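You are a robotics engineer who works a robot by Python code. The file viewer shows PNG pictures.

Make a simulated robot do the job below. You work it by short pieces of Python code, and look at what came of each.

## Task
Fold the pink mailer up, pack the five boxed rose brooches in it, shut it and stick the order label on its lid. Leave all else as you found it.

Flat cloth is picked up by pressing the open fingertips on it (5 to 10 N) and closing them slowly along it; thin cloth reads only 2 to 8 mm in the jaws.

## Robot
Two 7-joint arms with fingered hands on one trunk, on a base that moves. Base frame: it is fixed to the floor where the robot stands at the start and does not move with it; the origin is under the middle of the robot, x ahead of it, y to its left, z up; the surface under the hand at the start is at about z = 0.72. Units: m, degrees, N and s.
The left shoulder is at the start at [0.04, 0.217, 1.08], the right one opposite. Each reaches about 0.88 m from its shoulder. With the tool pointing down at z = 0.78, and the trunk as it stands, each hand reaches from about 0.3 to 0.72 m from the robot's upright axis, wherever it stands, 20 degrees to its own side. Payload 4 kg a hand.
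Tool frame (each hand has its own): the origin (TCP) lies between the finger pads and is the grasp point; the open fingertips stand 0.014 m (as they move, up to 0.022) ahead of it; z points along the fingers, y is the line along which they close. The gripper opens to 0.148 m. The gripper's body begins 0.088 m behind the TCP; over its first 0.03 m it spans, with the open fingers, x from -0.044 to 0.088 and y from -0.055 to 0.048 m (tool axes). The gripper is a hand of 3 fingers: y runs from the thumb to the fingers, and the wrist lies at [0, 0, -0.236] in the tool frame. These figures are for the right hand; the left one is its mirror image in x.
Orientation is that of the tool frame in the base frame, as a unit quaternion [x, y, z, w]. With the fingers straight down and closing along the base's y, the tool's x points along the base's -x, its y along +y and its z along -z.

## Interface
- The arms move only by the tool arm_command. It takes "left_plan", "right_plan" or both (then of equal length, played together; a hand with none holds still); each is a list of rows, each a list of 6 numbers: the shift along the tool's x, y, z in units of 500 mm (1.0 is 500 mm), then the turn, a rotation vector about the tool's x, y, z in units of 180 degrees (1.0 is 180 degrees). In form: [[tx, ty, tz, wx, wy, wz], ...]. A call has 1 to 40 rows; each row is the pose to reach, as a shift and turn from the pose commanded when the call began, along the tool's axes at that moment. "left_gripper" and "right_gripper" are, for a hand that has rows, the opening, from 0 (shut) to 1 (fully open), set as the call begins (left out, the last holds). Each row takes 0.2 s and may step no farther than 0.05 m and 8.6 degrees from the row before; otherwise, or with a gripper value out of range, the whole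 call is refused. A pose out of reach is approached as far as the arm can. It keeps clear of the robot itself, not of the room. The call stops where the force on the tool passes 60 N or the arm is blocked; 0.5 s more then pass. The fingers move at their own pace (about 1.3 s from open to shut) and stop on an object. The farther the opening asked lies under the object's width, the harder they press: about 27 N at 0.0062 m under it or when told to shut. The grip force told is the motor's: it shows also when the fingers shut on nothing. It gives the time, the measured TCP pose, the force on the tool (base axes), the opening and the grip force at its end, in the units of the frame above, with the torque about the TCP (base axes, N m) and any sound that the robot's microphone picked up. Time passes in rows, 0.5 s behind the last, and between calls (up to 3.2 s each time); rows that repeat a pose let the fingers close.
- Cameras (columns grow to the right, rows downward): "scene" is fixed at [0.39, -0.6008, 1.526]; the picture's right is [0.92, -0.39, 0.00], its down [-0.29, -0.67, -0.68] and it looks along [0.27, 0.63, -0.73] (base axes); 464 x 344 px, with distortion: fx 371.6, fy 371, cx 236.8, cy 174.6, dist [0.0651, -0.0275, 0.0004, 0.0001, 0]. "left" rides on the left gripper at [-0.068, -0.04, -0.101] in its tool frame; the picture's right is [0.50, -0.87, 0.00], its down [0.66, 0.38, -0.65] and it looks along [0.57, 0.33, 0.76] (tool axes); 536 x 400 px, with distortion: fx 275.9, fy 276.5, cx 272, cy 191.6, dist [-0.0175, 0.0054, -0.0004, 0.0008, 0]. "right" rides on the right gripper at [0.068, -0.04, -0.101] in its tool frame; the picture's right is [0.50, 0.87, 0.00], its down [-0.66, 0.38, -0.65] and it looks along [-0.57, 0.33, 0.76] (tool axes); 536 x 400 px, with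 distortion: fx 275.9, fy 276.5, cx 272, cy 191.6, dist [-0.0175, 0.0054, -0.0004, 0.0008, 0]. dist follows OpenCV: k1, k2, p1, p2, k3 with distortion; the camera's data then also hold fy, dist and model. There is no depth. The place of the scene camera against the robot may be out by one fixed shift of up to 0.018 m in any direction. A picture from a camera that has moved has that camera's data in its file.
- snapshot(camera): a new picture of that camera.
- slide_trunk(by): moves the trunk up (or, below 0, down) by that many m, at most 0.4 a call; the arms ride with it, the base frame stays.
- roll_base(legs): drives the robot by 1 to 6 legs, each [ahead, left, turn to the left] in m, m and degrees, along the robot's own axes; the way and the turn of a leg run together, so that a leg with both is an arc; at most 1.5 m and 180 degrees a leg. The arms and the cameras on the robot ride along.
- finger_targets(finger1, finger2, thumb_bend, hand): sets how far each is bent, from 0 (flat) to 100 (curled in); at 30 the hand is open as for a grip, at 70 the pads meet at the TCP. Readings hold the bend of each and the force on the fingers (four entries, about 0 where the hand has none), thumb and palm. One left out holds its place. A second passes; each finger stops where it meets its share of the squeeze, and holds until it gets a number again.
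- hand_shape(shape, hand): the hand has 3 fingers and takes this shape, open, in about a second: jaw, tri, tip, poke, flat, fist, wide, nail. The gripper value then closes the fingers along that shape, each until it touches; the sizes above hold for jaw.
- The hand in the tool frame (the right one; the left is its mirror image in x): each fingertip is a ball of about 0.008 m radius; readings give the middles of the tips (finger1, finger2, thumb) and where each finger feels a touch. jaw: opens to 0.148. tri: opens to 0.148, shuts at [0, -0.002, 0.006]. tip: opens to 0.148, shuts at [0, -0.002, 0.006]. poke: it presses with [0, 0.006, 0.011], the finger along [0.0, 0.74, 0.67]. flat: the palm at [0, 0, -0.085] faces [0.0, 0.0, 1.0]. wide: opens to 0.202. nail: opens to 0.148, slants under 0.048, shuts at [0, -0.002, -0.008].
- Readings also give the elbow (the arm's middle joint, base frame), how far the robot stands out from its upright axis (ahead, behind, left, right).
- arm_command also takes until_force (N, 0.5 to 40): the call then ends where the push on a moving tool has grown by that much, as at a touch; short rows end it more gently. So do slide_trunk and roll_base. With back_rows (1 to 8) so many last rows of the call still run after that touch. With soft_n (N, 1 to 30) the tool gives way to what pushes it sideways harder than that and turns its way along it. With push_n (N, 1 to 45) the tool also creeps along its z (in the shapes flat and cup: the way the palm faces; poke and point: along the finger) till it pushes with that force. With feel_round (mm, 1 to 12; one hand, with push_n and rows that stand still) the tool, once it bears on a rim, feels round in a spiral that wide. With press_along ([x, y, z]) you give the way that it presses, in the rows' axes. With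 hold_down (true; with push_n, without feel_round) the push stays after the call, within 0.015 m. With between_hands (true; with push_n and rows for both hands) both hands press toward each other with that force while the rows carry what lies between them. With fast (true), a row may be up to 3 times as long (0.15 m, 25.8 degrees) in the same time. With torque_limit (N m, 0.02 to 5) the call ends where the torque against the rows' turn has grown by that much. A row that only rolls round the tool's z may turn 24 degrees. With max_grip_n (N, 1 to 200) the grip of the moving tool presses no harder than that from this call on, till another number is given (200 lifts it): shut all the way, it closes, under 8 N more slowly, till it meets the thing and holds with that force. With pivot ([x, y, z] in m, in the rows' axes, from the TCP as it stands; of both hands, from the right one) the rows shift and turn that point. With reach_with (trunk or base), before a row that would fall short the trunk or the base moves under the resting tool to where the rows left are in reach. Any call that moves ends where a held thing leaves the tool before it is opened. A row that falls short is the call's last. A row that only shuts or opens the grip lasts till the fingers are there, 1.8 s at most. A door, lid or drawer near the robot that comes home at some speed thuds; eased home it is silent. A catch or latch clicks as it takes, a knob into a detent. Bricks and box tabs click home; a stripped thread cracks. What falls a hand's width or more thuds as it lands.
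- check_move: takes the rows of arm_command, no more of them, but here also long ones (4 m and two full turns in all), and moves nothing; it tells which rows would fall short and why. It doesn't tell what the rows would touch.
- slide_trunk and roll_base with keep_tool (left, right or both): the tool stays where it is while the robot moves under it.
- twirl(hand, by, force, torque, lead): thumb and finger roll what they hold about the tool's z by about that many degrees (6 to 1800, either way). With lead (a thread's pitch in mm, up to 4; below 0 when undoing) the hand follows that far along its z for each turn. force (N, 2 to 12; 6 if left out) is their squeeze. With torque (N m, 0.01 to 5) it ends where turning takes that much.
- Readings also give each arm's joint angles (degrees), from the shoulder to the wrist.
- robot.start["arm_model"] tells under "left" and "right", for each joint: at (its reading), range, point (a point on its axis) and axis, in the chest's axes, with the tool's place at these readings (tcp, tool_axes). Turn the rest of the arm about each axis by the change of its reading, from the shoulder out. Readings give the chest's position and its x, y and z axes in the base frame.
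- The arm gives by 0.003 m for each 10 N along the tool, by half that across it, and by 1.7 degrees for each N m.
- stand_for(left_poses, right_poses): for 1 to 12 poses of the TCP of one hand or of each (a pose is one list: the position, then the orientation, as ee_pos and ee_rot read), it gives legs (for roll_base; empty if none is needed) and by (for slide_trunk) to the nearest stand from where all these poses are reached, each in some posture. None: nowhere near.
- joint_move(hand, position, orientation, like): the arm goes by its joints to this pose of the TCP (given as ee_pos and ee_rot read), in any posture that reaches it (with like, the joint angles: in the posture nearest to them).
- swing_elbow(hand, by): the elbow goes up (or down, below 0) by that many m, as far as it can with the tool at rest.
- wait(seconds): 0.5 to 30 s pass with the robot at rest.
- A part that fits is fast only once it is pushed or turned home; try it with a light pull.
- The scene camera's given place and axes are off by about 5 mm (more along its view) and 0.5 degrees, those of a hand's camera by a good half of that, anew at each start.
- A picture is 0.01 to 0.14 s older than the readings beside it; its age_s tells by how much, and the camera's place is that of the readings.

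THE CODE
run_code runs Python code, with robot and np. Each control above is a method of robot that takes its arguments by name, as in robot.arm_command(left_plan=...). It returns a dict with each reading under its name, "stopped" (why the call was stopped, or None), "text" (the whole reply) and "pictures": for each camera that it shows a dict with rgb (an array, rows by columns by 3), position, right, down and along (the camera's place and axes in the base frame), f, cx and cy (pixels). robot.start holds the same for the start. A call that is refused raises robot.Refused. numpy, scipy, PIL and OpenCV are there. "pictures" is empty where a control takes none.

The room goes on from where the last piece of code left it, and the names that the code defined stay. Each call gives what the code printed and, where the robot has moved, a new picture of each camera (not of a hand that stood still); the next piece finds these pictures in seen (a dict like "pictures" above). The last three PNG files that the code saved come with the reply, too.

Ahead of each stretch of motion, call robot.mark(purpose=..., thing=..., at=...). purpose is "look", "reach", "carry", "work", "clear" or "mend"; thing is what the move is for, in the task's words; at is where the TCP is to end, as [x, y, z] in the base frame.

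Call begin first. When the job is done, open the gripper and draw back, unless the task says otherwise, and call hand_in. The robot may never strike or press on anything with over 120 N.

Request:
begin()

```text
The code runs in /workdir/runs/start0.
t: 0.0
left_ee_pos: [0.3808, 0.4199, 0.9174]
left_ee_rot: [0.0, 1.0, -0.001, -0.001]
left_force: [0.5, 0.4, 0.4]
left_moment: [0.03, 0.0, 0.03]
left_gripper_width: 0.1479
left_gripper_force: 0.1
left_shape: jaw
left_bend: [30.0, 30.0, 30.0]
left_finger forces: [0.1, 0.0, 0.1, 0.0, 0.0, 0.0]
left_fingertips: [[-0.0718, 0.0416, 0.0063], [0.0716, 0.041, 0.0064], [-0.0002, -0.082, 0.0057]]
left_joint angles: [75.4, 75.8, -57.2, 115.8, -138.0, 138.5, -103.1]
left_elbow: [0.1546, 0.5624, 1.0641]
right_ee_pos: [0.507, -0.4088, 0.9765]
right_ee_rot: [-0.001, 1.0, -0.001, 0.001]
right_force: [-0.5, -0.1, 0.0]
right_moment: [0.03, 0.0, 0.04]
right_gripper_width: 0.148
right_gripper_force: 0.0
right_shape: jaw
right_bend: [30.0, 30.0, 30.0]
right_finger forces: [0.0, 0.0, 0.0, 0.0, 0.0, 0.0]
right_fingertips: [[0.0714, 0.0402, 0.0058], [-0.0709, 0.0408, 0.0062], [0.0, -0.0813, 0.0064]]
right_joint angles: [99.2, -13.3, 78.7, 85.0, 34.6, 130.9, -31.1]
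right_elbow: [0.3973, -0.1583, 1.1441]
trunk travel left (down, up): [-0.25, 0.256]
robot x, y, heading: [0.0043, 0.0008, 0.1]
stands out: [0.589, 0.276, 0.639, 0.5]
chest position: [0.0039, 0.001, 1.0793]
chest axes: [[1.0, 0.0, -0.0042], [0.0, 1.0, -0.0013], [0.0042, 0.0013, 1.0]]
at 0 s; pictures: scene, right, left
```

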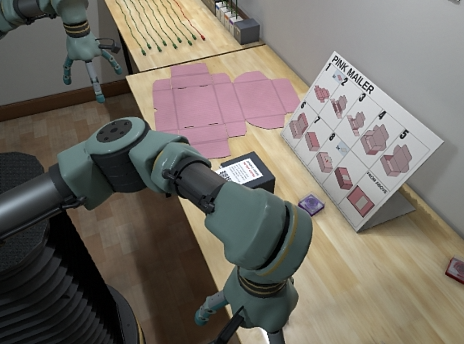

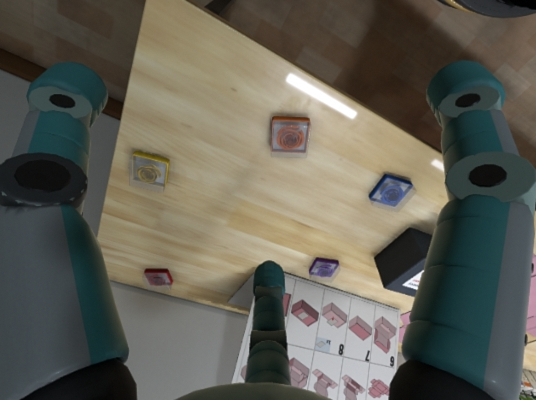

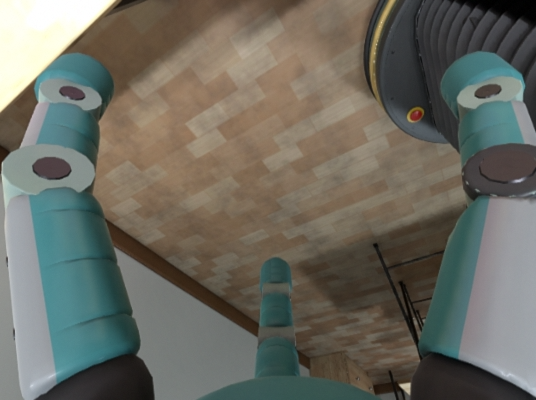

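```python
import cv2, os, json
from PIL import Image
print(robot.start.keys())
for k,v in robot.start['pictures'].items():
    print(k,{a:b for a,b in v.items() if a!='rgb'})
def save(img,name,scale=1,box=None):
    if box is not None:
        x0,y0,x1,y1=box; img=img[y0:y1,x0:x1]
    if scale!=1: img=cv2.resize(img,None,fx=scale,fy=scale,interpolation=cv2.INTER_CUBIC)
    Image.fromarray(img).save(name)
P=robot.start['pictures']
save(P['scene']['rgb'],'s0.png',3)
save(P['scene']['rgb'],'s1.png',6,(270,40,450,240))
save(P['scene']['rgb'],'s2.png',7,(140,50,310,200))
print(robot.start['arm_model'])
print(os.getcwd(), os.listdir('.'))
print([m for m in dir(robot) if not m.startswith('_')])
```

```text
dict_keys(['stopped', 'text', 't', 'left_ee_pos', 'left_ee_rot', 'left_force', 'left_moment', 'left_gripper_width', 'left_gripper_force', 'left_shape', 'left_bend', 'left_finger forces', 'left_fingertips', 'left_joint angles', 'left_elbow', 'right_ee_pos', 'right_ee_rot', 'right_force', 'right_moment', 'right_gripper_width', 'right_gripper_force', 'right_shape', 'right_bend', 'right_finger forces', 'right_fingertips', 'right_joint angles', 'right_elbow', 'trunk travel left (down, up)', 'robot x, y, heading', 'stands out', 'chest position', 'chest axes', 'pictures', 'arm_model'])
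scene {'position': array([ 0.39  , -0.6008,  1.526 ]), 'right': array([ 0.921 , -0.3897,  0.    ]), 'down': array([-0.2852, -0.6741, -0.6813]), 'along': array([ 0.2655,  0.6274, -0.732 ]), 'f': 371.6, 'cx': 236.8, 'cy': 174.6, 'fy': 371.0, 'dist': array([ 0.0651, -0.0275,  0.0004,  0.0001,  0.    ]), 'model': 'radial', 'age_s': 0.088}
right {'position': array([ 0.4373, -0.4491,  1.079 ]), 'right': array([-5.006e-01,  8.657e-01,  3.000e-04]), 'down': array([0.6555, 0.3788, 0.6533]), 'along': array([ 0.5654,  0.3272, -0.7571]), 'f': 275.9, 'cx': 272.0, 'cy': 191.6, 'fy': 276.5, 'dist': array([-0.0175,  0.0054, -0.0004,  0.0008,  0.    ]), 'model': 'radial', 'age_s': 0.021}
left {'position': array([0.4485, 0.3831, 1.0186]), 'right': array([-0.4995, -0.8664,  0.0009]), 'down': array([-0.654 ,  0.3777,  0.6555]), 'along': array([-0.5681,  0.3267, -0.7553]), 'f': 275.9, 'cx': 272.0, 'cy': 191.6, 'fy': 276.5, 'dist': array([-0.0175,  0.0054, -0.0004,  0.0008,  0.    ]), 'model': 'radial', 'age_s': 0.051}
{'left': {'at': [75.37, 75.83, -57.22, 115.78, -137.97, 138.46, -103.11], 'range': [[-66.0, 170.0], [-23.0, 147.0], [-147.0, 147.0], [2.0, 144.0], [-164.0, 164.0], [-164.0, 164.0], [-172.0, 172.0]], 'point': [[0.0355, 0.145, 0.0012], [0.0355, 0.2152, 0.0013], [0.0615, 0.3214, -0.0053], [0.1498, 0.5631, -0.0108], [0.2332, 0.5327, 0.0198], [0.3709, 0.4179, 0.0794], [0.3713, 0.418, 0.0244]], 'axis': [[0.0, -1.0, -0.0013], [0.2486, -0.0013, 0.9686], [-0.2371, -0.9697, 0.0596], [0.2994, -0.1313, -0.945], [-0.7291, 0.6074, -0.3154], [-0.2004, 0.8425, 0.5], [-0.0072, -0.0015, 1.0]], 'slides': [False, False, False, False, False, False, False], 'tcp': [0.3726, 0.4183, -0.1563], 'tool_axes': [[-1.0, -0.0005, -0.0072], [-0.0005, 1.0, 0.0015], [0.0072, 0.0015, -1.0]]}, 'right': {'at': [99.24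, -13.26, 78.74, 84.97, 34.6, 130.87, -31.15], 'range': [[-66.0, 170.0], [-23.0, 147.0], [-147.0, 147.0], [2.0, 144.0], [-164.0, 164.0], [-164.0, 164.0], [-172.0, 172.0]], 'point': [[0.0355, -0.1478, 0.0008], [0.0355, -0.218, 0.0007], [0.1407, -0.1929, 0.0183], [0.3918, -0.163, 0.0662], [0.4444, -0.2364, 0.0919], [0.4959, -0.4123, 0.1375], [0.4964, -0.4122, 0.0825]], 'axis': [[0.0, -1.0, -0.0013], [0.1647, 0.0013, -0.9863], [0.96, 0.2292, 0.1606], [0.2057, -0.1888, -0.9602], [0.2731, -0.9312, 0.2416], [0.7453, -0.4469, -0.4948], [0.0079, 0.0011, -1.0]], 'slides': [False, False, False, False, False, False, False], 'tcp': [0.4978, -0.412, -0.0981], 'tool_axes': [[-1.0, -0.0005, -0.0079], [-0.0005, 1.0, 0.0011], [0.0079, 0.0011, -1.0]]}}
/workdir/runs/start0 ['now.json', '.link', 's0.png', '.new', '.mark', '.shown', 's2.png', 's1.png', 'printed.txt', 'pics']
['Refused', 'start']
at 0 s; pictures: s0.png, s1.png, s2.png
```

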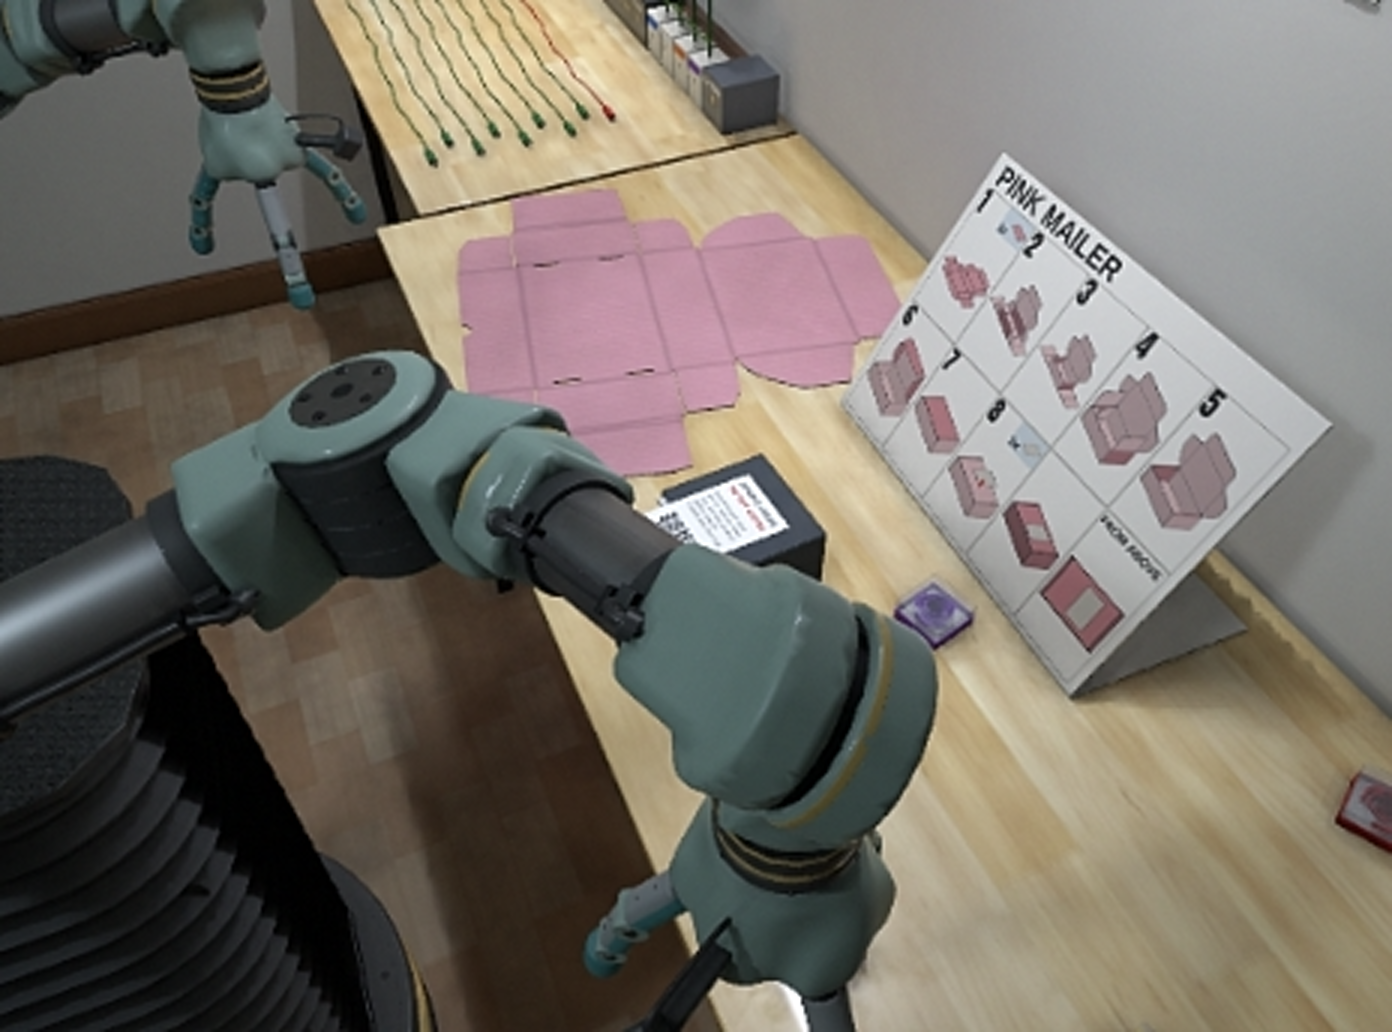

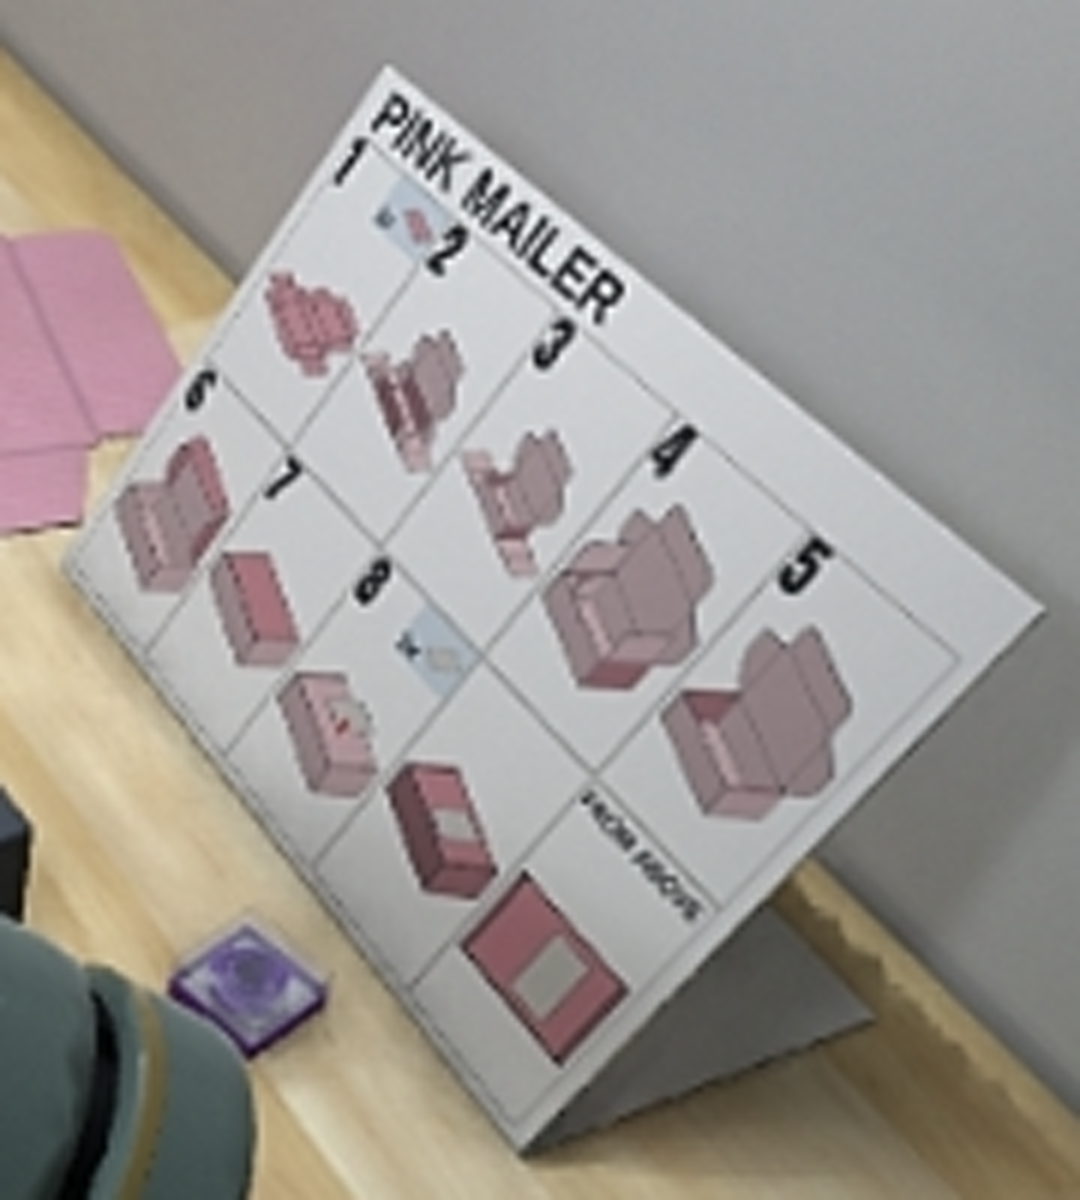

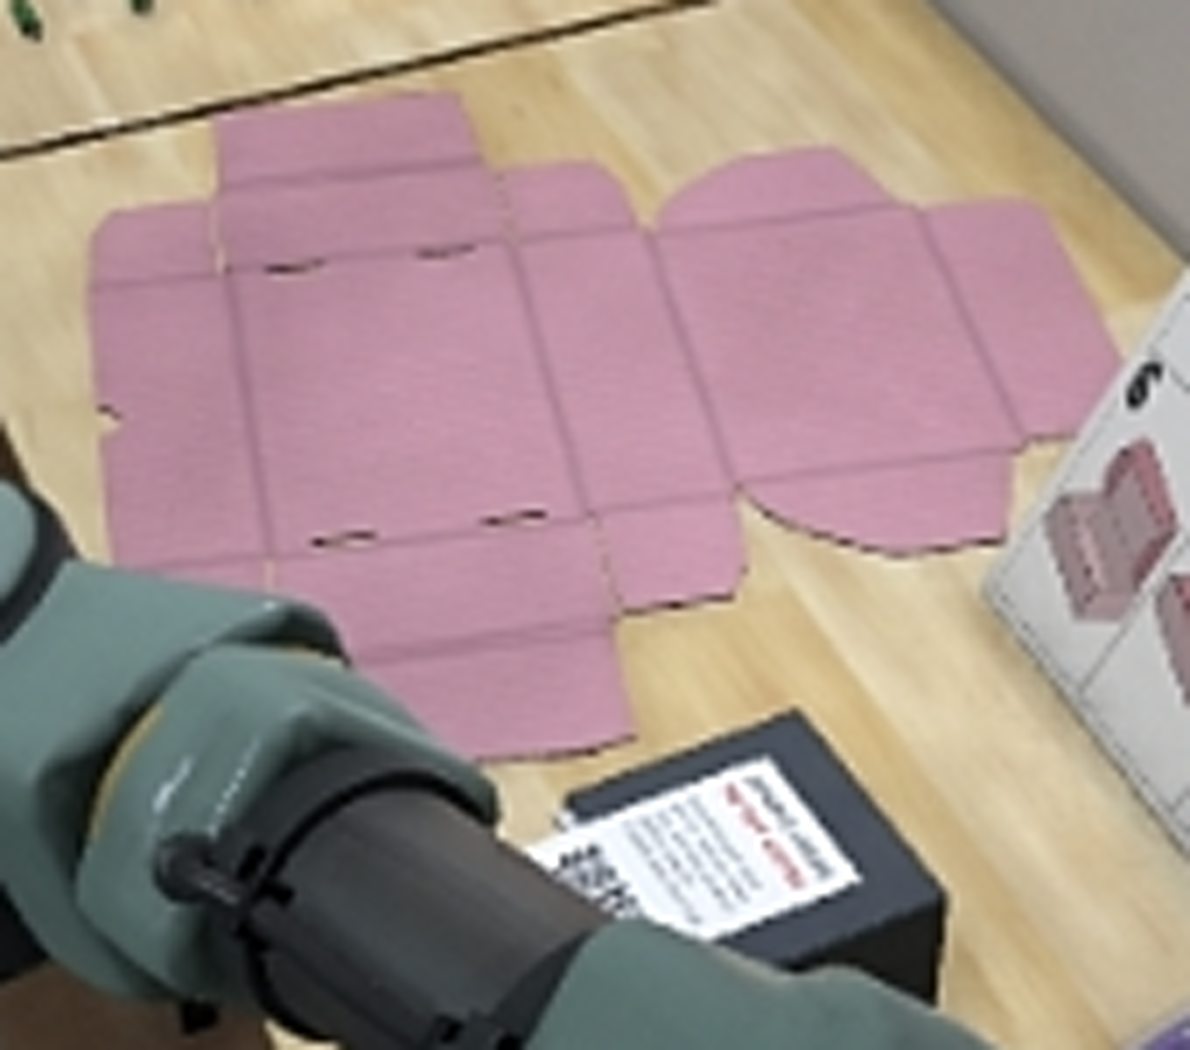

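```python
from scipy.spatial.transform import Rotation as Rot
def camRK(c):
    R=np.array([c['right'],c['down'],c['along']],float)
    K=np.array([[c['f'],0,c['cx']],[0,c.get('fy',c['f']),c['cy']],[0,0,1.]])
    return R,K,np.array(c['dist'],float)
def proj(c,pts):
    R,K,d=camRK(c); p=(np.atleast_2d(pts)-c['position'])@R.T
    x=p[:,0]/p[:,2]; y=p[:,1]/p[:,2]; r2=x*x+y*y
    k=1+d[0]*r2+d[1]*r2*r2+d[4]*r2**3
    xd=x*k+2*d[2]*x*y+d[3]*(r2+2*x*x); yd=y*k+d[2]*(r2+2*y*y)+2*d[3]*x*y
    out=np.stack([K[0,0]*xd+K[0,2],K[1,1]*yd+K[1,2]],1)
    out[(p[:,2]<=0.005)|(r2>3)]=-1e4
    return out
def ray(c,uv):
    R,K,d=camRK(c)
    n=cv2.undistortPoints(np.array(uv,float).reshape(-1,1,2),K,d).reshape(-1,2)
    v=np.c_[n,np.ones(len(n))]@R
    return v/np.linalg.norm(v,axis=1,keepdims=True)
def back(c,uv,z):
    v=ray(c,uv); t=(z-c['position'][2])/v[:,2]
    return c['position']+v*t[:,None]
def tri(obs):
    A=np.zeros((3,3));b=np.zeros(3)
    for c,uv in obs:
        v=ray(c,[uv])[0]; M=np.eye(3)-np.outer(v,v); A+=M; b+=M@c['position']
    p=np.linalg.solve(A,b)
    return p,[float(np.linalg.norm(np.cross(p-c['position'],ray(c,[uv])[0]))) for c,uv in obs]
def ortho(c,xr,yr,z,res=0.0005,grid=0.05,name=None):
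    # picture up=+x, left=+y
    xs=np.arange(xr[1],xr[0],-res); ys=np.arange(yr[1],yr[0],-res)
    X,Y=np.meshgrid(xs,ys,indexing='ij')
    uv=proj(c,np.stack([X.ravel(),Y.ravel(),np.full(X.size,z)],1)).astype(np.float32)
    im=cv2.remap(c['rgb'],uv[:,0].reshape(X.shape),uv[:,1].reshape(X.shape),cv2.INTER_CUBIC)
    im=np.ascontiguousarray(im)
    if grid:
        ov=im.copy()
        for x in np.arange(np.ceil(xr[0]/grid)*grid,xr[1],grid):
            r=int(round((xr[1]-x)/res)); cv2.line(ov,(0,r),(im.shape[1],r),(0,255,255),1)
        for y in np.arange(np.ceil(yr[0]/grid)*grid,yr[1],grid):
            r=int(round((yr[1]-y)/res)); cv2.line(ov,(r,0),(r,im.shape[0]),(0,255,255),1)
        im=cv2.addWeighted(im,0.7,ov,0.3,0)
        for x in np.arange(np.ceil(xr[0]/grid)*grid,xr[1],grid):
            r=int(round((xr[1]-x)/res)); cv2.putText(im,'%.2f'%x,(2,r-2),0,0.45,(0,0,255),1)
        for y in np.arange(np.ceil(yr[0]/grid)*grid,yr[1],grid):
            r=int(round((yr[1]-y)/res)); cv2.putText(im,'%.2f'%y,(r+2,12),0,0.45,(0,0,255),1)
    if name: Image.fromarray(im).save(name)
    return im
np.set_printoptions(precision=4,suppress=True)
ortho(P['scene'],(0.35,1.1),(-0.1,0.55),0.72,0.0006,name='o0.png')
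ortho(P['right'],(0.35,1.1),(-0.75,0.3),0.72,0.0008,name='o1.png')
save(P['right']['rgb'],'r0.png',2.5)
print(os.listdir('pics'))
```

```text
['001_scene.png', '001_right.png', '000_scene.png', '000_left.json', '001_right.json', '000_left.png', '000_scene.json', '000_right.png', '001_left.png', '001_left.json', '001_scene.json', '000_right.json']
at 0 s; pictures: o0.png, o1.png, r0.png
```

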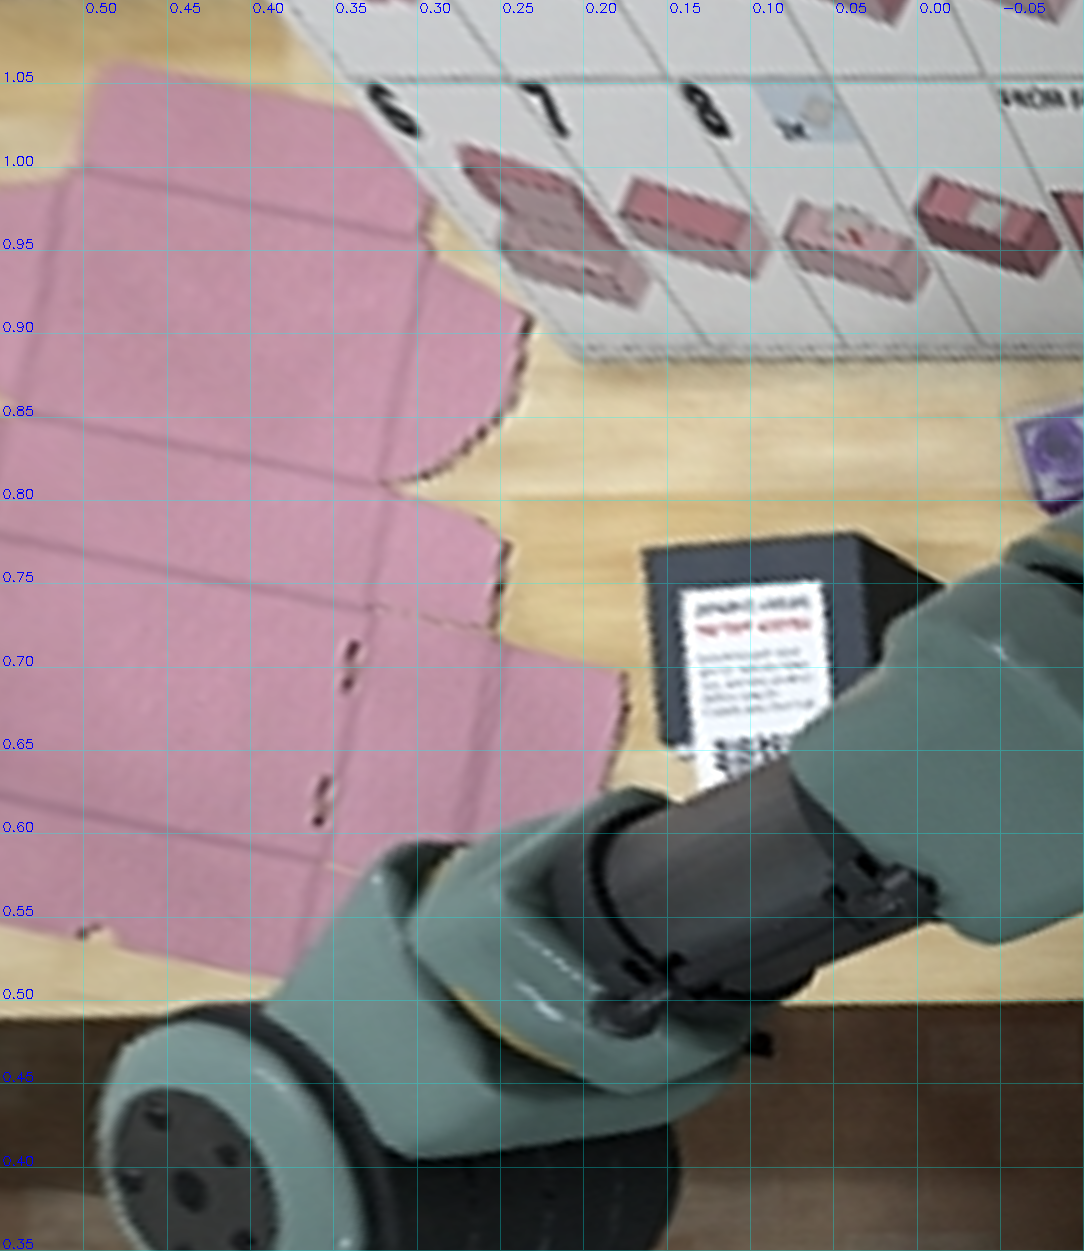

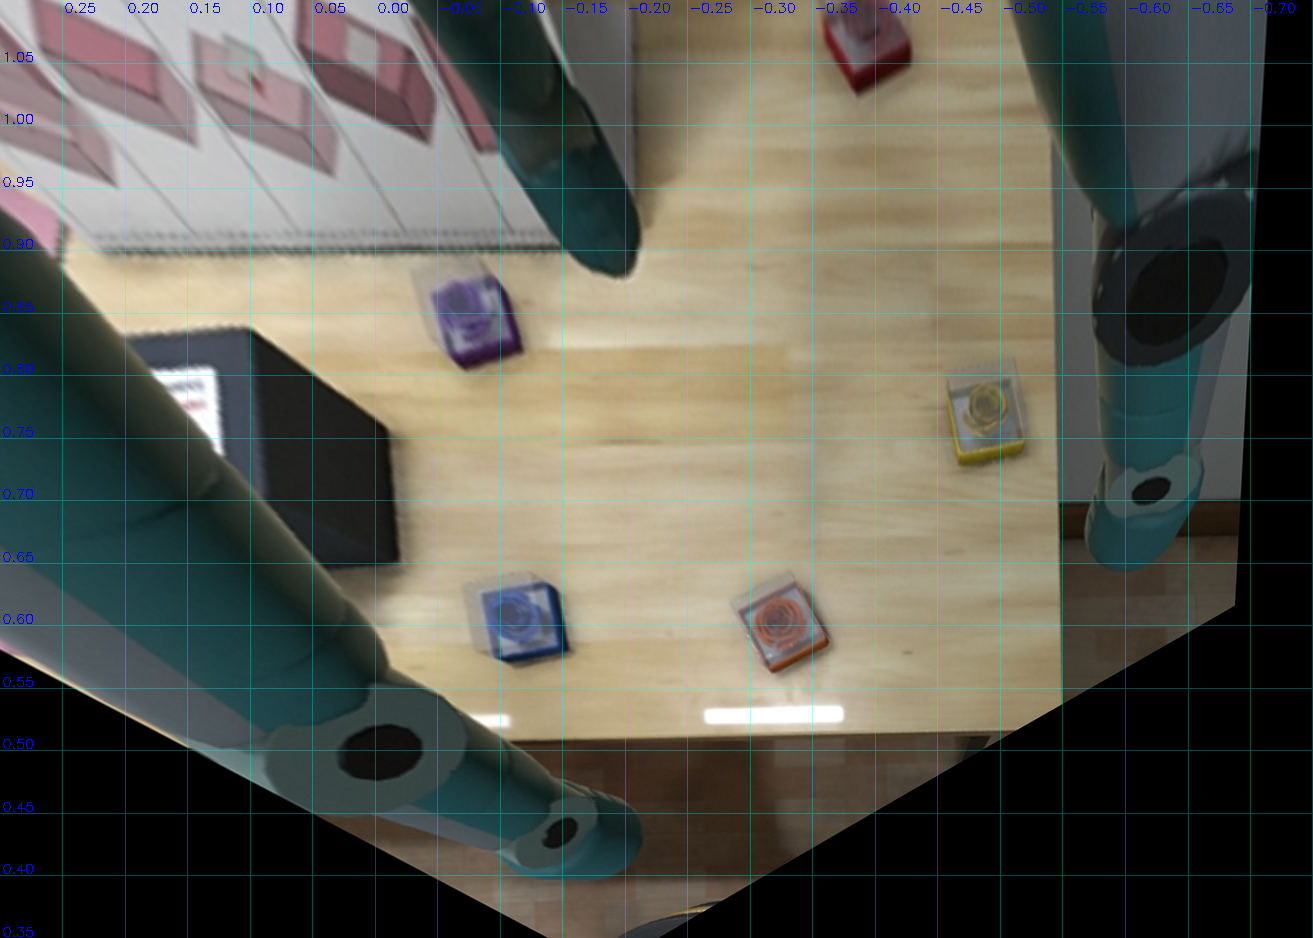

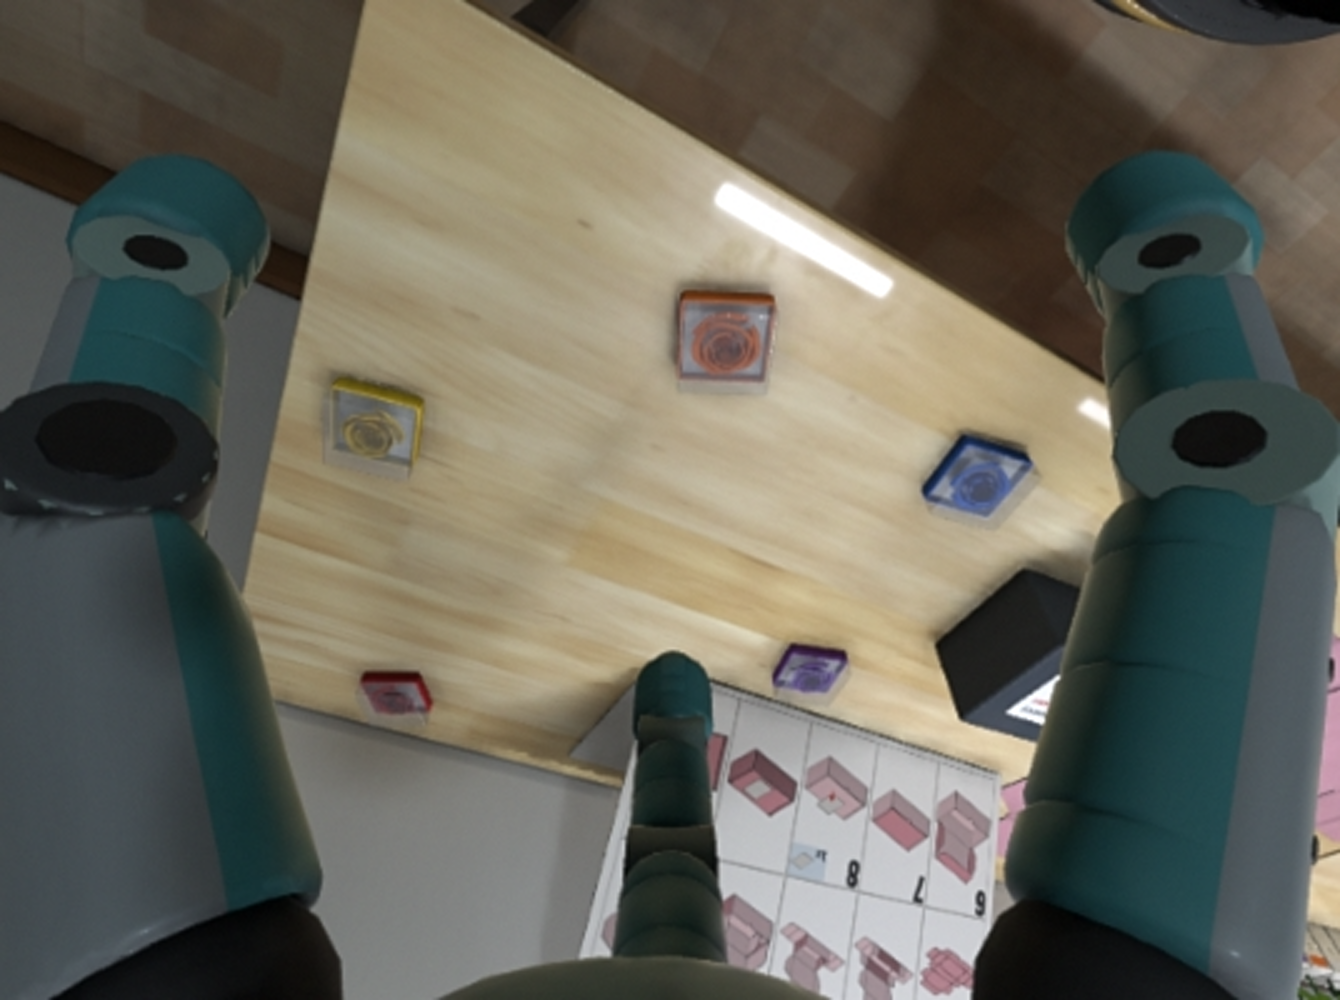

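```python
ortho(P['scene'],(0.45,1.15),(0.1,0.85),0.72,0.0006,name='o0.png')
src=np.array([[334.5,51],[443.5,142],[357.5,232],[280.5,135]],np.float32)
dst=np.array([[0,0],[1400,0],[1400,990],[0,990]],np.float32)
H=cv2.getPerspectiveTransform(src,dst)
Image.fromarray(cv2.warpPerspective(P['scene']['rgb'],H,(1400,990),flags=cv2.INTER_CUBIC)).save('card.png')
print(open('pics/001_scene.json').read())
```

```text
{"position": [0.39, -0.6008, 1.526], "right": [0.921, -0.3897, 0.0], "down": [-0.2852, -0.6741, -0.6813], "along": [0.2655, 0.6274, -0.732], "f": 371.6, "cx": 236.8, "cy": 174.6, "fy": 371.0, "dist": [0.0651, -0.0275, 0.0004, 0.0001, 0], "model": "radial", "age_s": 0.088}
at 0 s; pictures: o0.png, card.png
```

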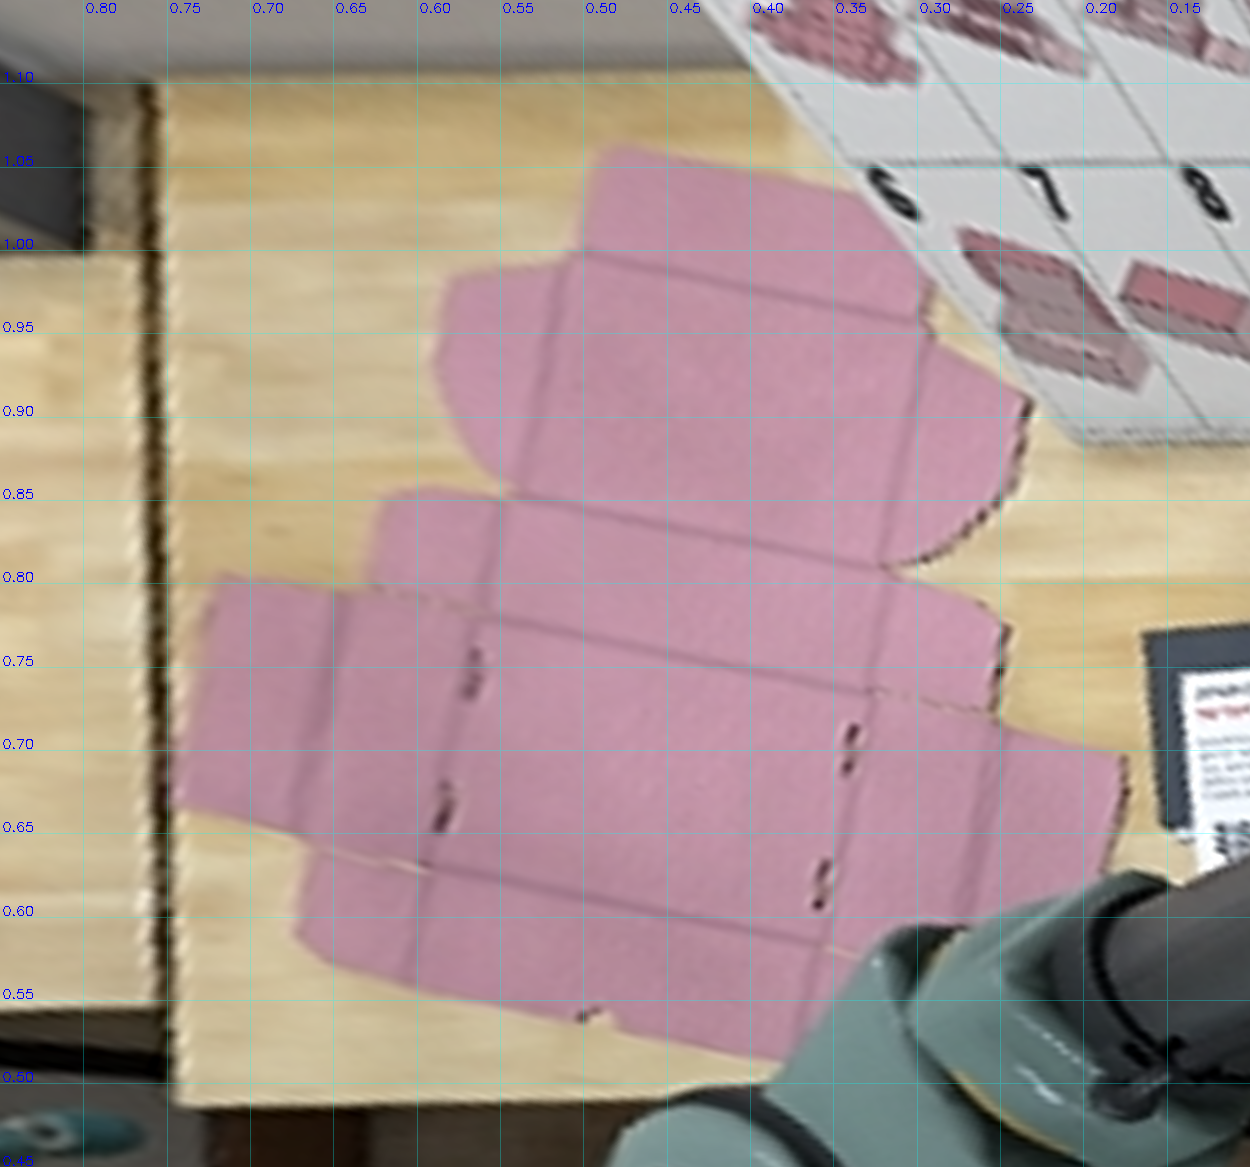

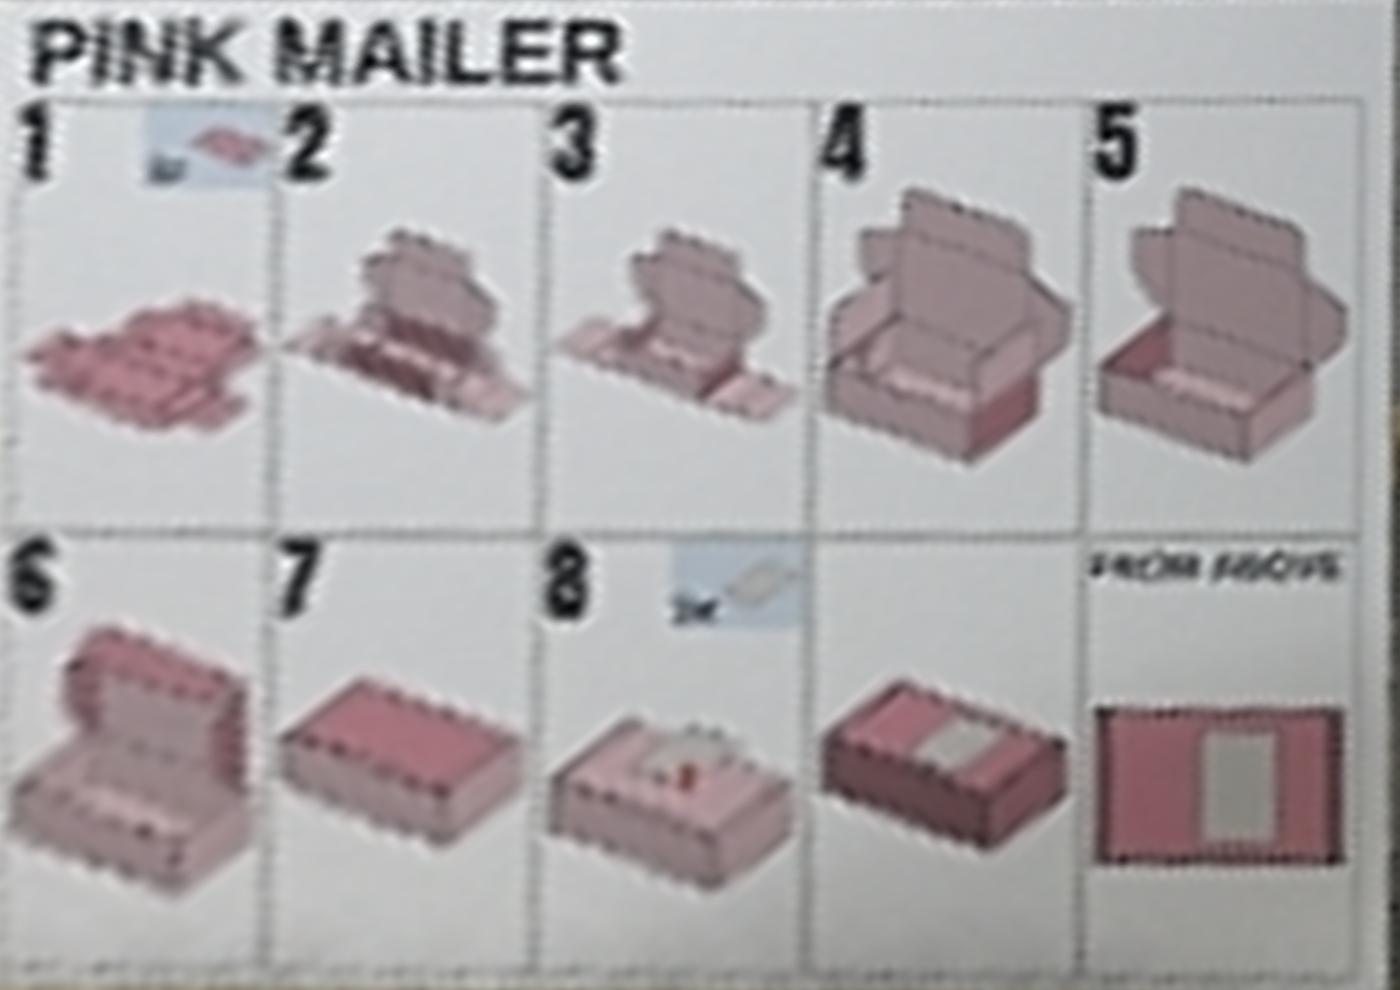

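```python
import time
save(P['left']['rgb'],'l0.png',2.5)
print(back(P['left'],[(377,245),(440,255),(108,225),(250,330),(385,125),(365,60),(420,140)],0.0))
ortho(P['left'],(-1.2,0.8),(-0.5,1.8),0.0,0.002,grid=0.2,name='o1.png')
def down_q(yaw):  # fingers down; yaw about base z of the start orientation
    return (Rot.from_euler('z',yaw,degrees=True)*Rot.from_quat([0,1,0,0])).as_quat().tolist()
print(robot.stand_for(left_poses=[[0.6,0.55,0.74]+down_q(0),[0.95,0.55,0.74]+down_q(0),[0.7,0.75,0.74]+down_q(0)],right_poses=[[0.55,0.4,0.74]+down_q(0),[0.95,0.3,0.74]+down_q(0),[0.65,0.18,0.74]+down_q(0)]))
```

```text
[[-0.9874  0.4957  0.    ]
 [-1.2812  0.1866  0.    ]
 [-0.0768  1.7264  0.    ]
 [-1.6022  1.7861  0.    ]
 [-0.2378  0.249   0.    ]
 [ 0.0437  0.243   0.    ]
 [-0.3809  0.1388  0.    ]]
{'stopped': None, 'text': 'legs: None\nby: None', 'legs': None, 'by': None, 'pictures': {}}
at 0 s; pictures: scene, l0.png, o1.png
```

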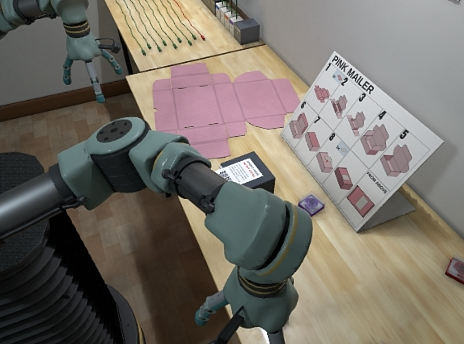

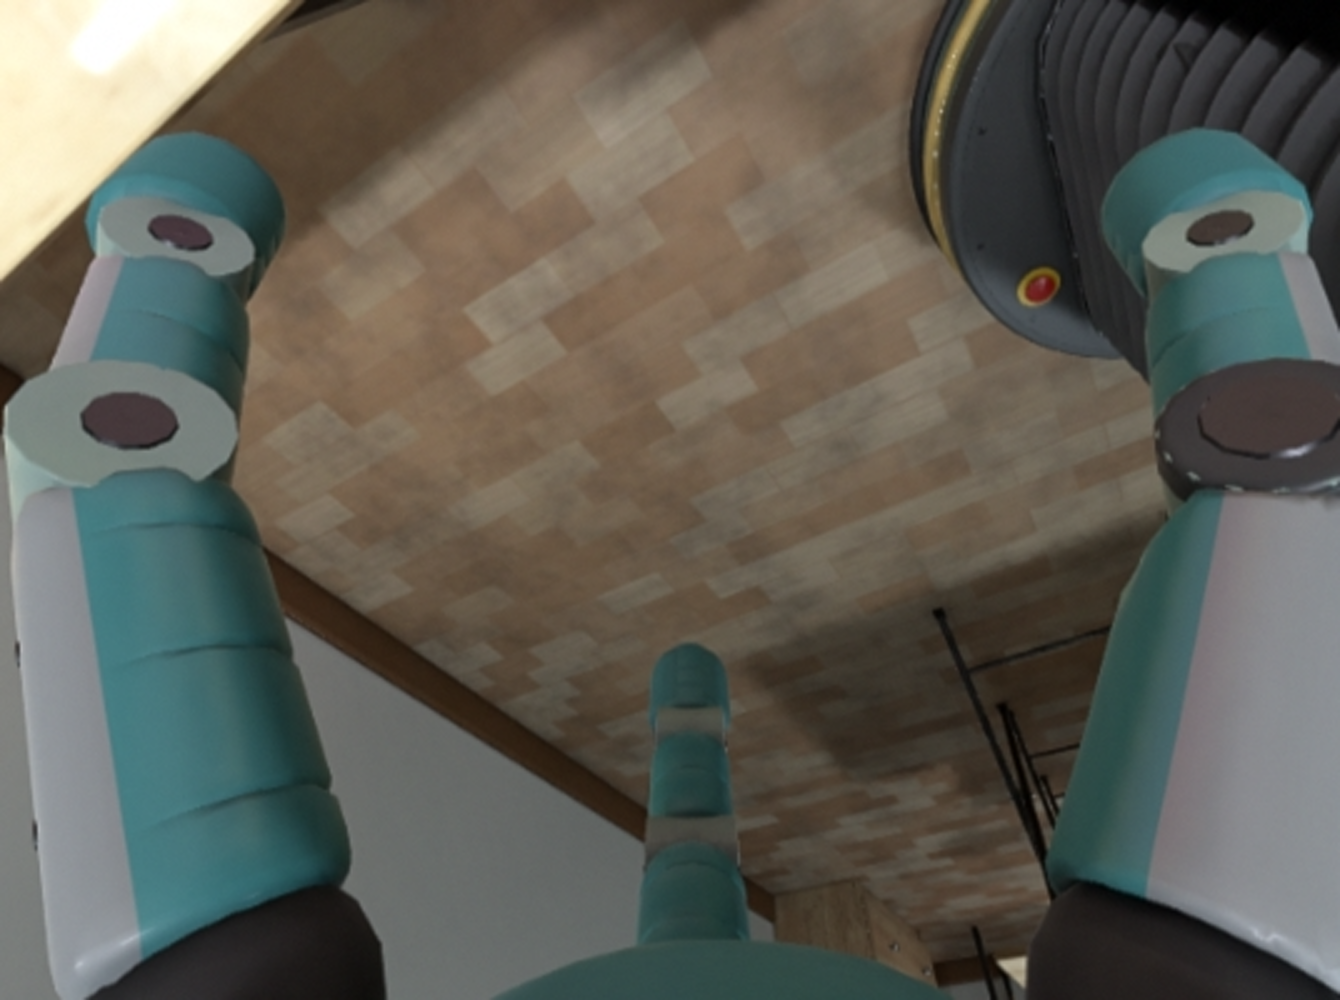

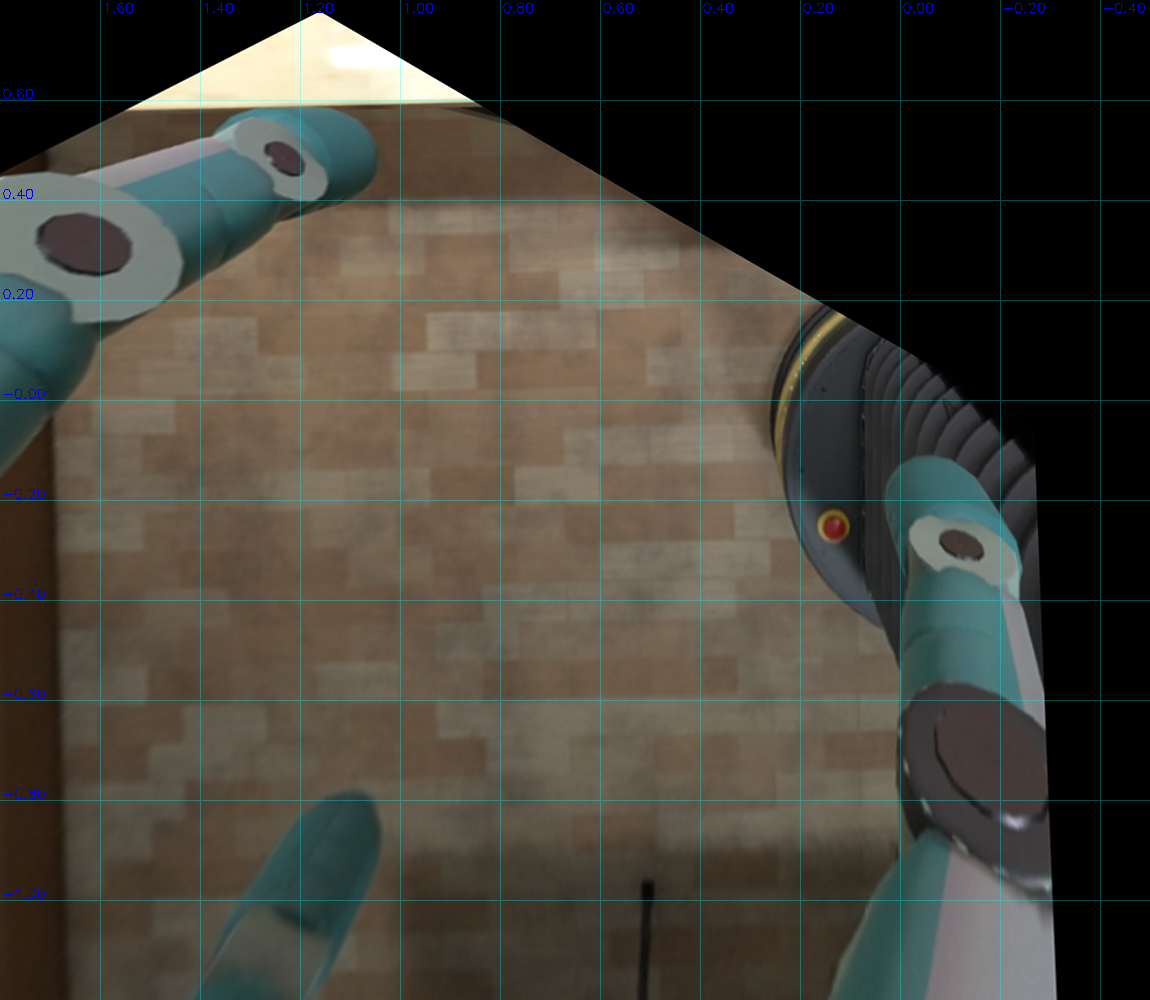

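```python
robot.mark(purpose="reach",thing="pink mailer",at=[0.707,0.07,0.9765])
r=robot.roll_base(legs=[[0.19,0.48,0]])
print(r['text'])
S=r
```

```text
t: 3.5
left_ee_pos: [0.5737, 0.8955, 0.917]
left_ee_rot: [0.002, 1.0, -0.001, -0.002]
left_force: [0.5, 0.5, 0.7]
left_moment: [-0.01, -0.02, 0.02]
left_gripper_width: 0.1479
left_gripper_force: 0.0
left_shape: jaw
left_bend: [30.0, 30.0, 30.0]
left_finger forces: [0.1, 0.0, 0.0, 0.1, 0.0, 0.0]
left_fingertips: [[-0.0718, 0.0416, 0.0063], [0.0716, 0.041, 0.0064], [-0.0002, -0.082, 0.0057]]
left_joint angles: [75.3, 75.8, -57.2, 115.6, -137.9, 138.4, -103.2]
left_elbow: [0.3484, 1.0403, 1.0665]
right_ee_pos: [0.6946, 0.0661, 0.978]
right_ee_rot: [0.002, 1.0, -0.002, -0.002]
right_force: [0.4, 1.6, 0.3]
right_moment: [-0.03, 0.03, 0.03]
right_gripper_width: 0.148
right_gripper_force: 0.1
right_shape: jaw
right_bend: [30.0, 30.0, 30.0]
right_finger forces: [0.0, 0.1, 0.0, 0.0, 0.1, 0.1]
right_fingertips: [[0.0714, 0.0402, 0.0058], [-0.0709, 0.0408, 0.0062], [0.0, -0.0813, 0.0064]]
right_joint angles: [99.2, -13.4, 78.7, 85.0, 34.5, 130.9, -31.1]
right_elbow: [0.587, 0.3158, 1.1451]
trunk travel left (down, up): [-0.25, 0.256]
robot x, y, heading: [0.1934, 0.4755, -0.4]
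stands out: [0.589, 0.276, 0.639, 0.499]
chest position: [0.1946, 0.4797, 1.08]
chest axes: [[1.0, -0.0047, -0.0043], [0.0047, 1.0, -0.0019], [0.0043, 0.0019, 1.0]]
at 3 s; pictures: scene, right, left
```

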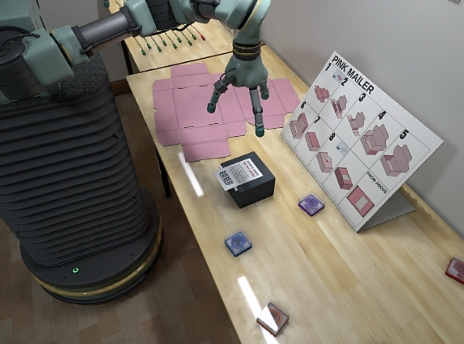

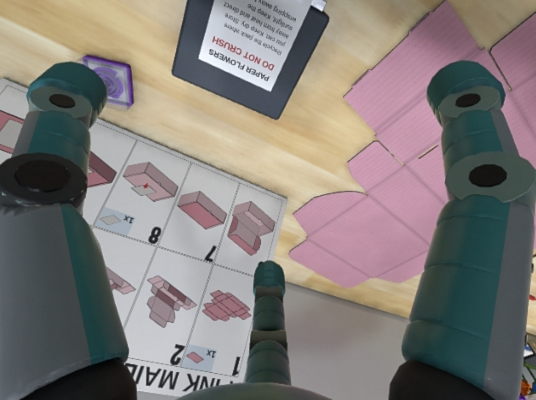

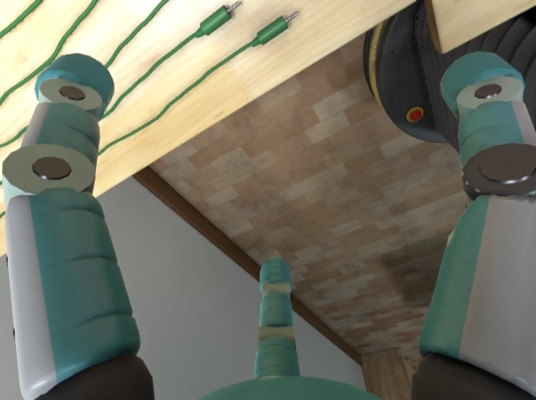

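```python
P1={k:v for k,v in seen.items()}
save(P1['right']['rgb'][::-1,::-1].copy(),'r0.png',2.7)
ortho(P1['right'],(0.5,1.15),(-0.15,0.65),0.72,0.0006,name='o1.png')
save(P1['scene']['rgb'],'s2.png',6,(130,0,330,220))
```

```text
at 3 s; pictures: r0.png, o1.png, s2.png
```

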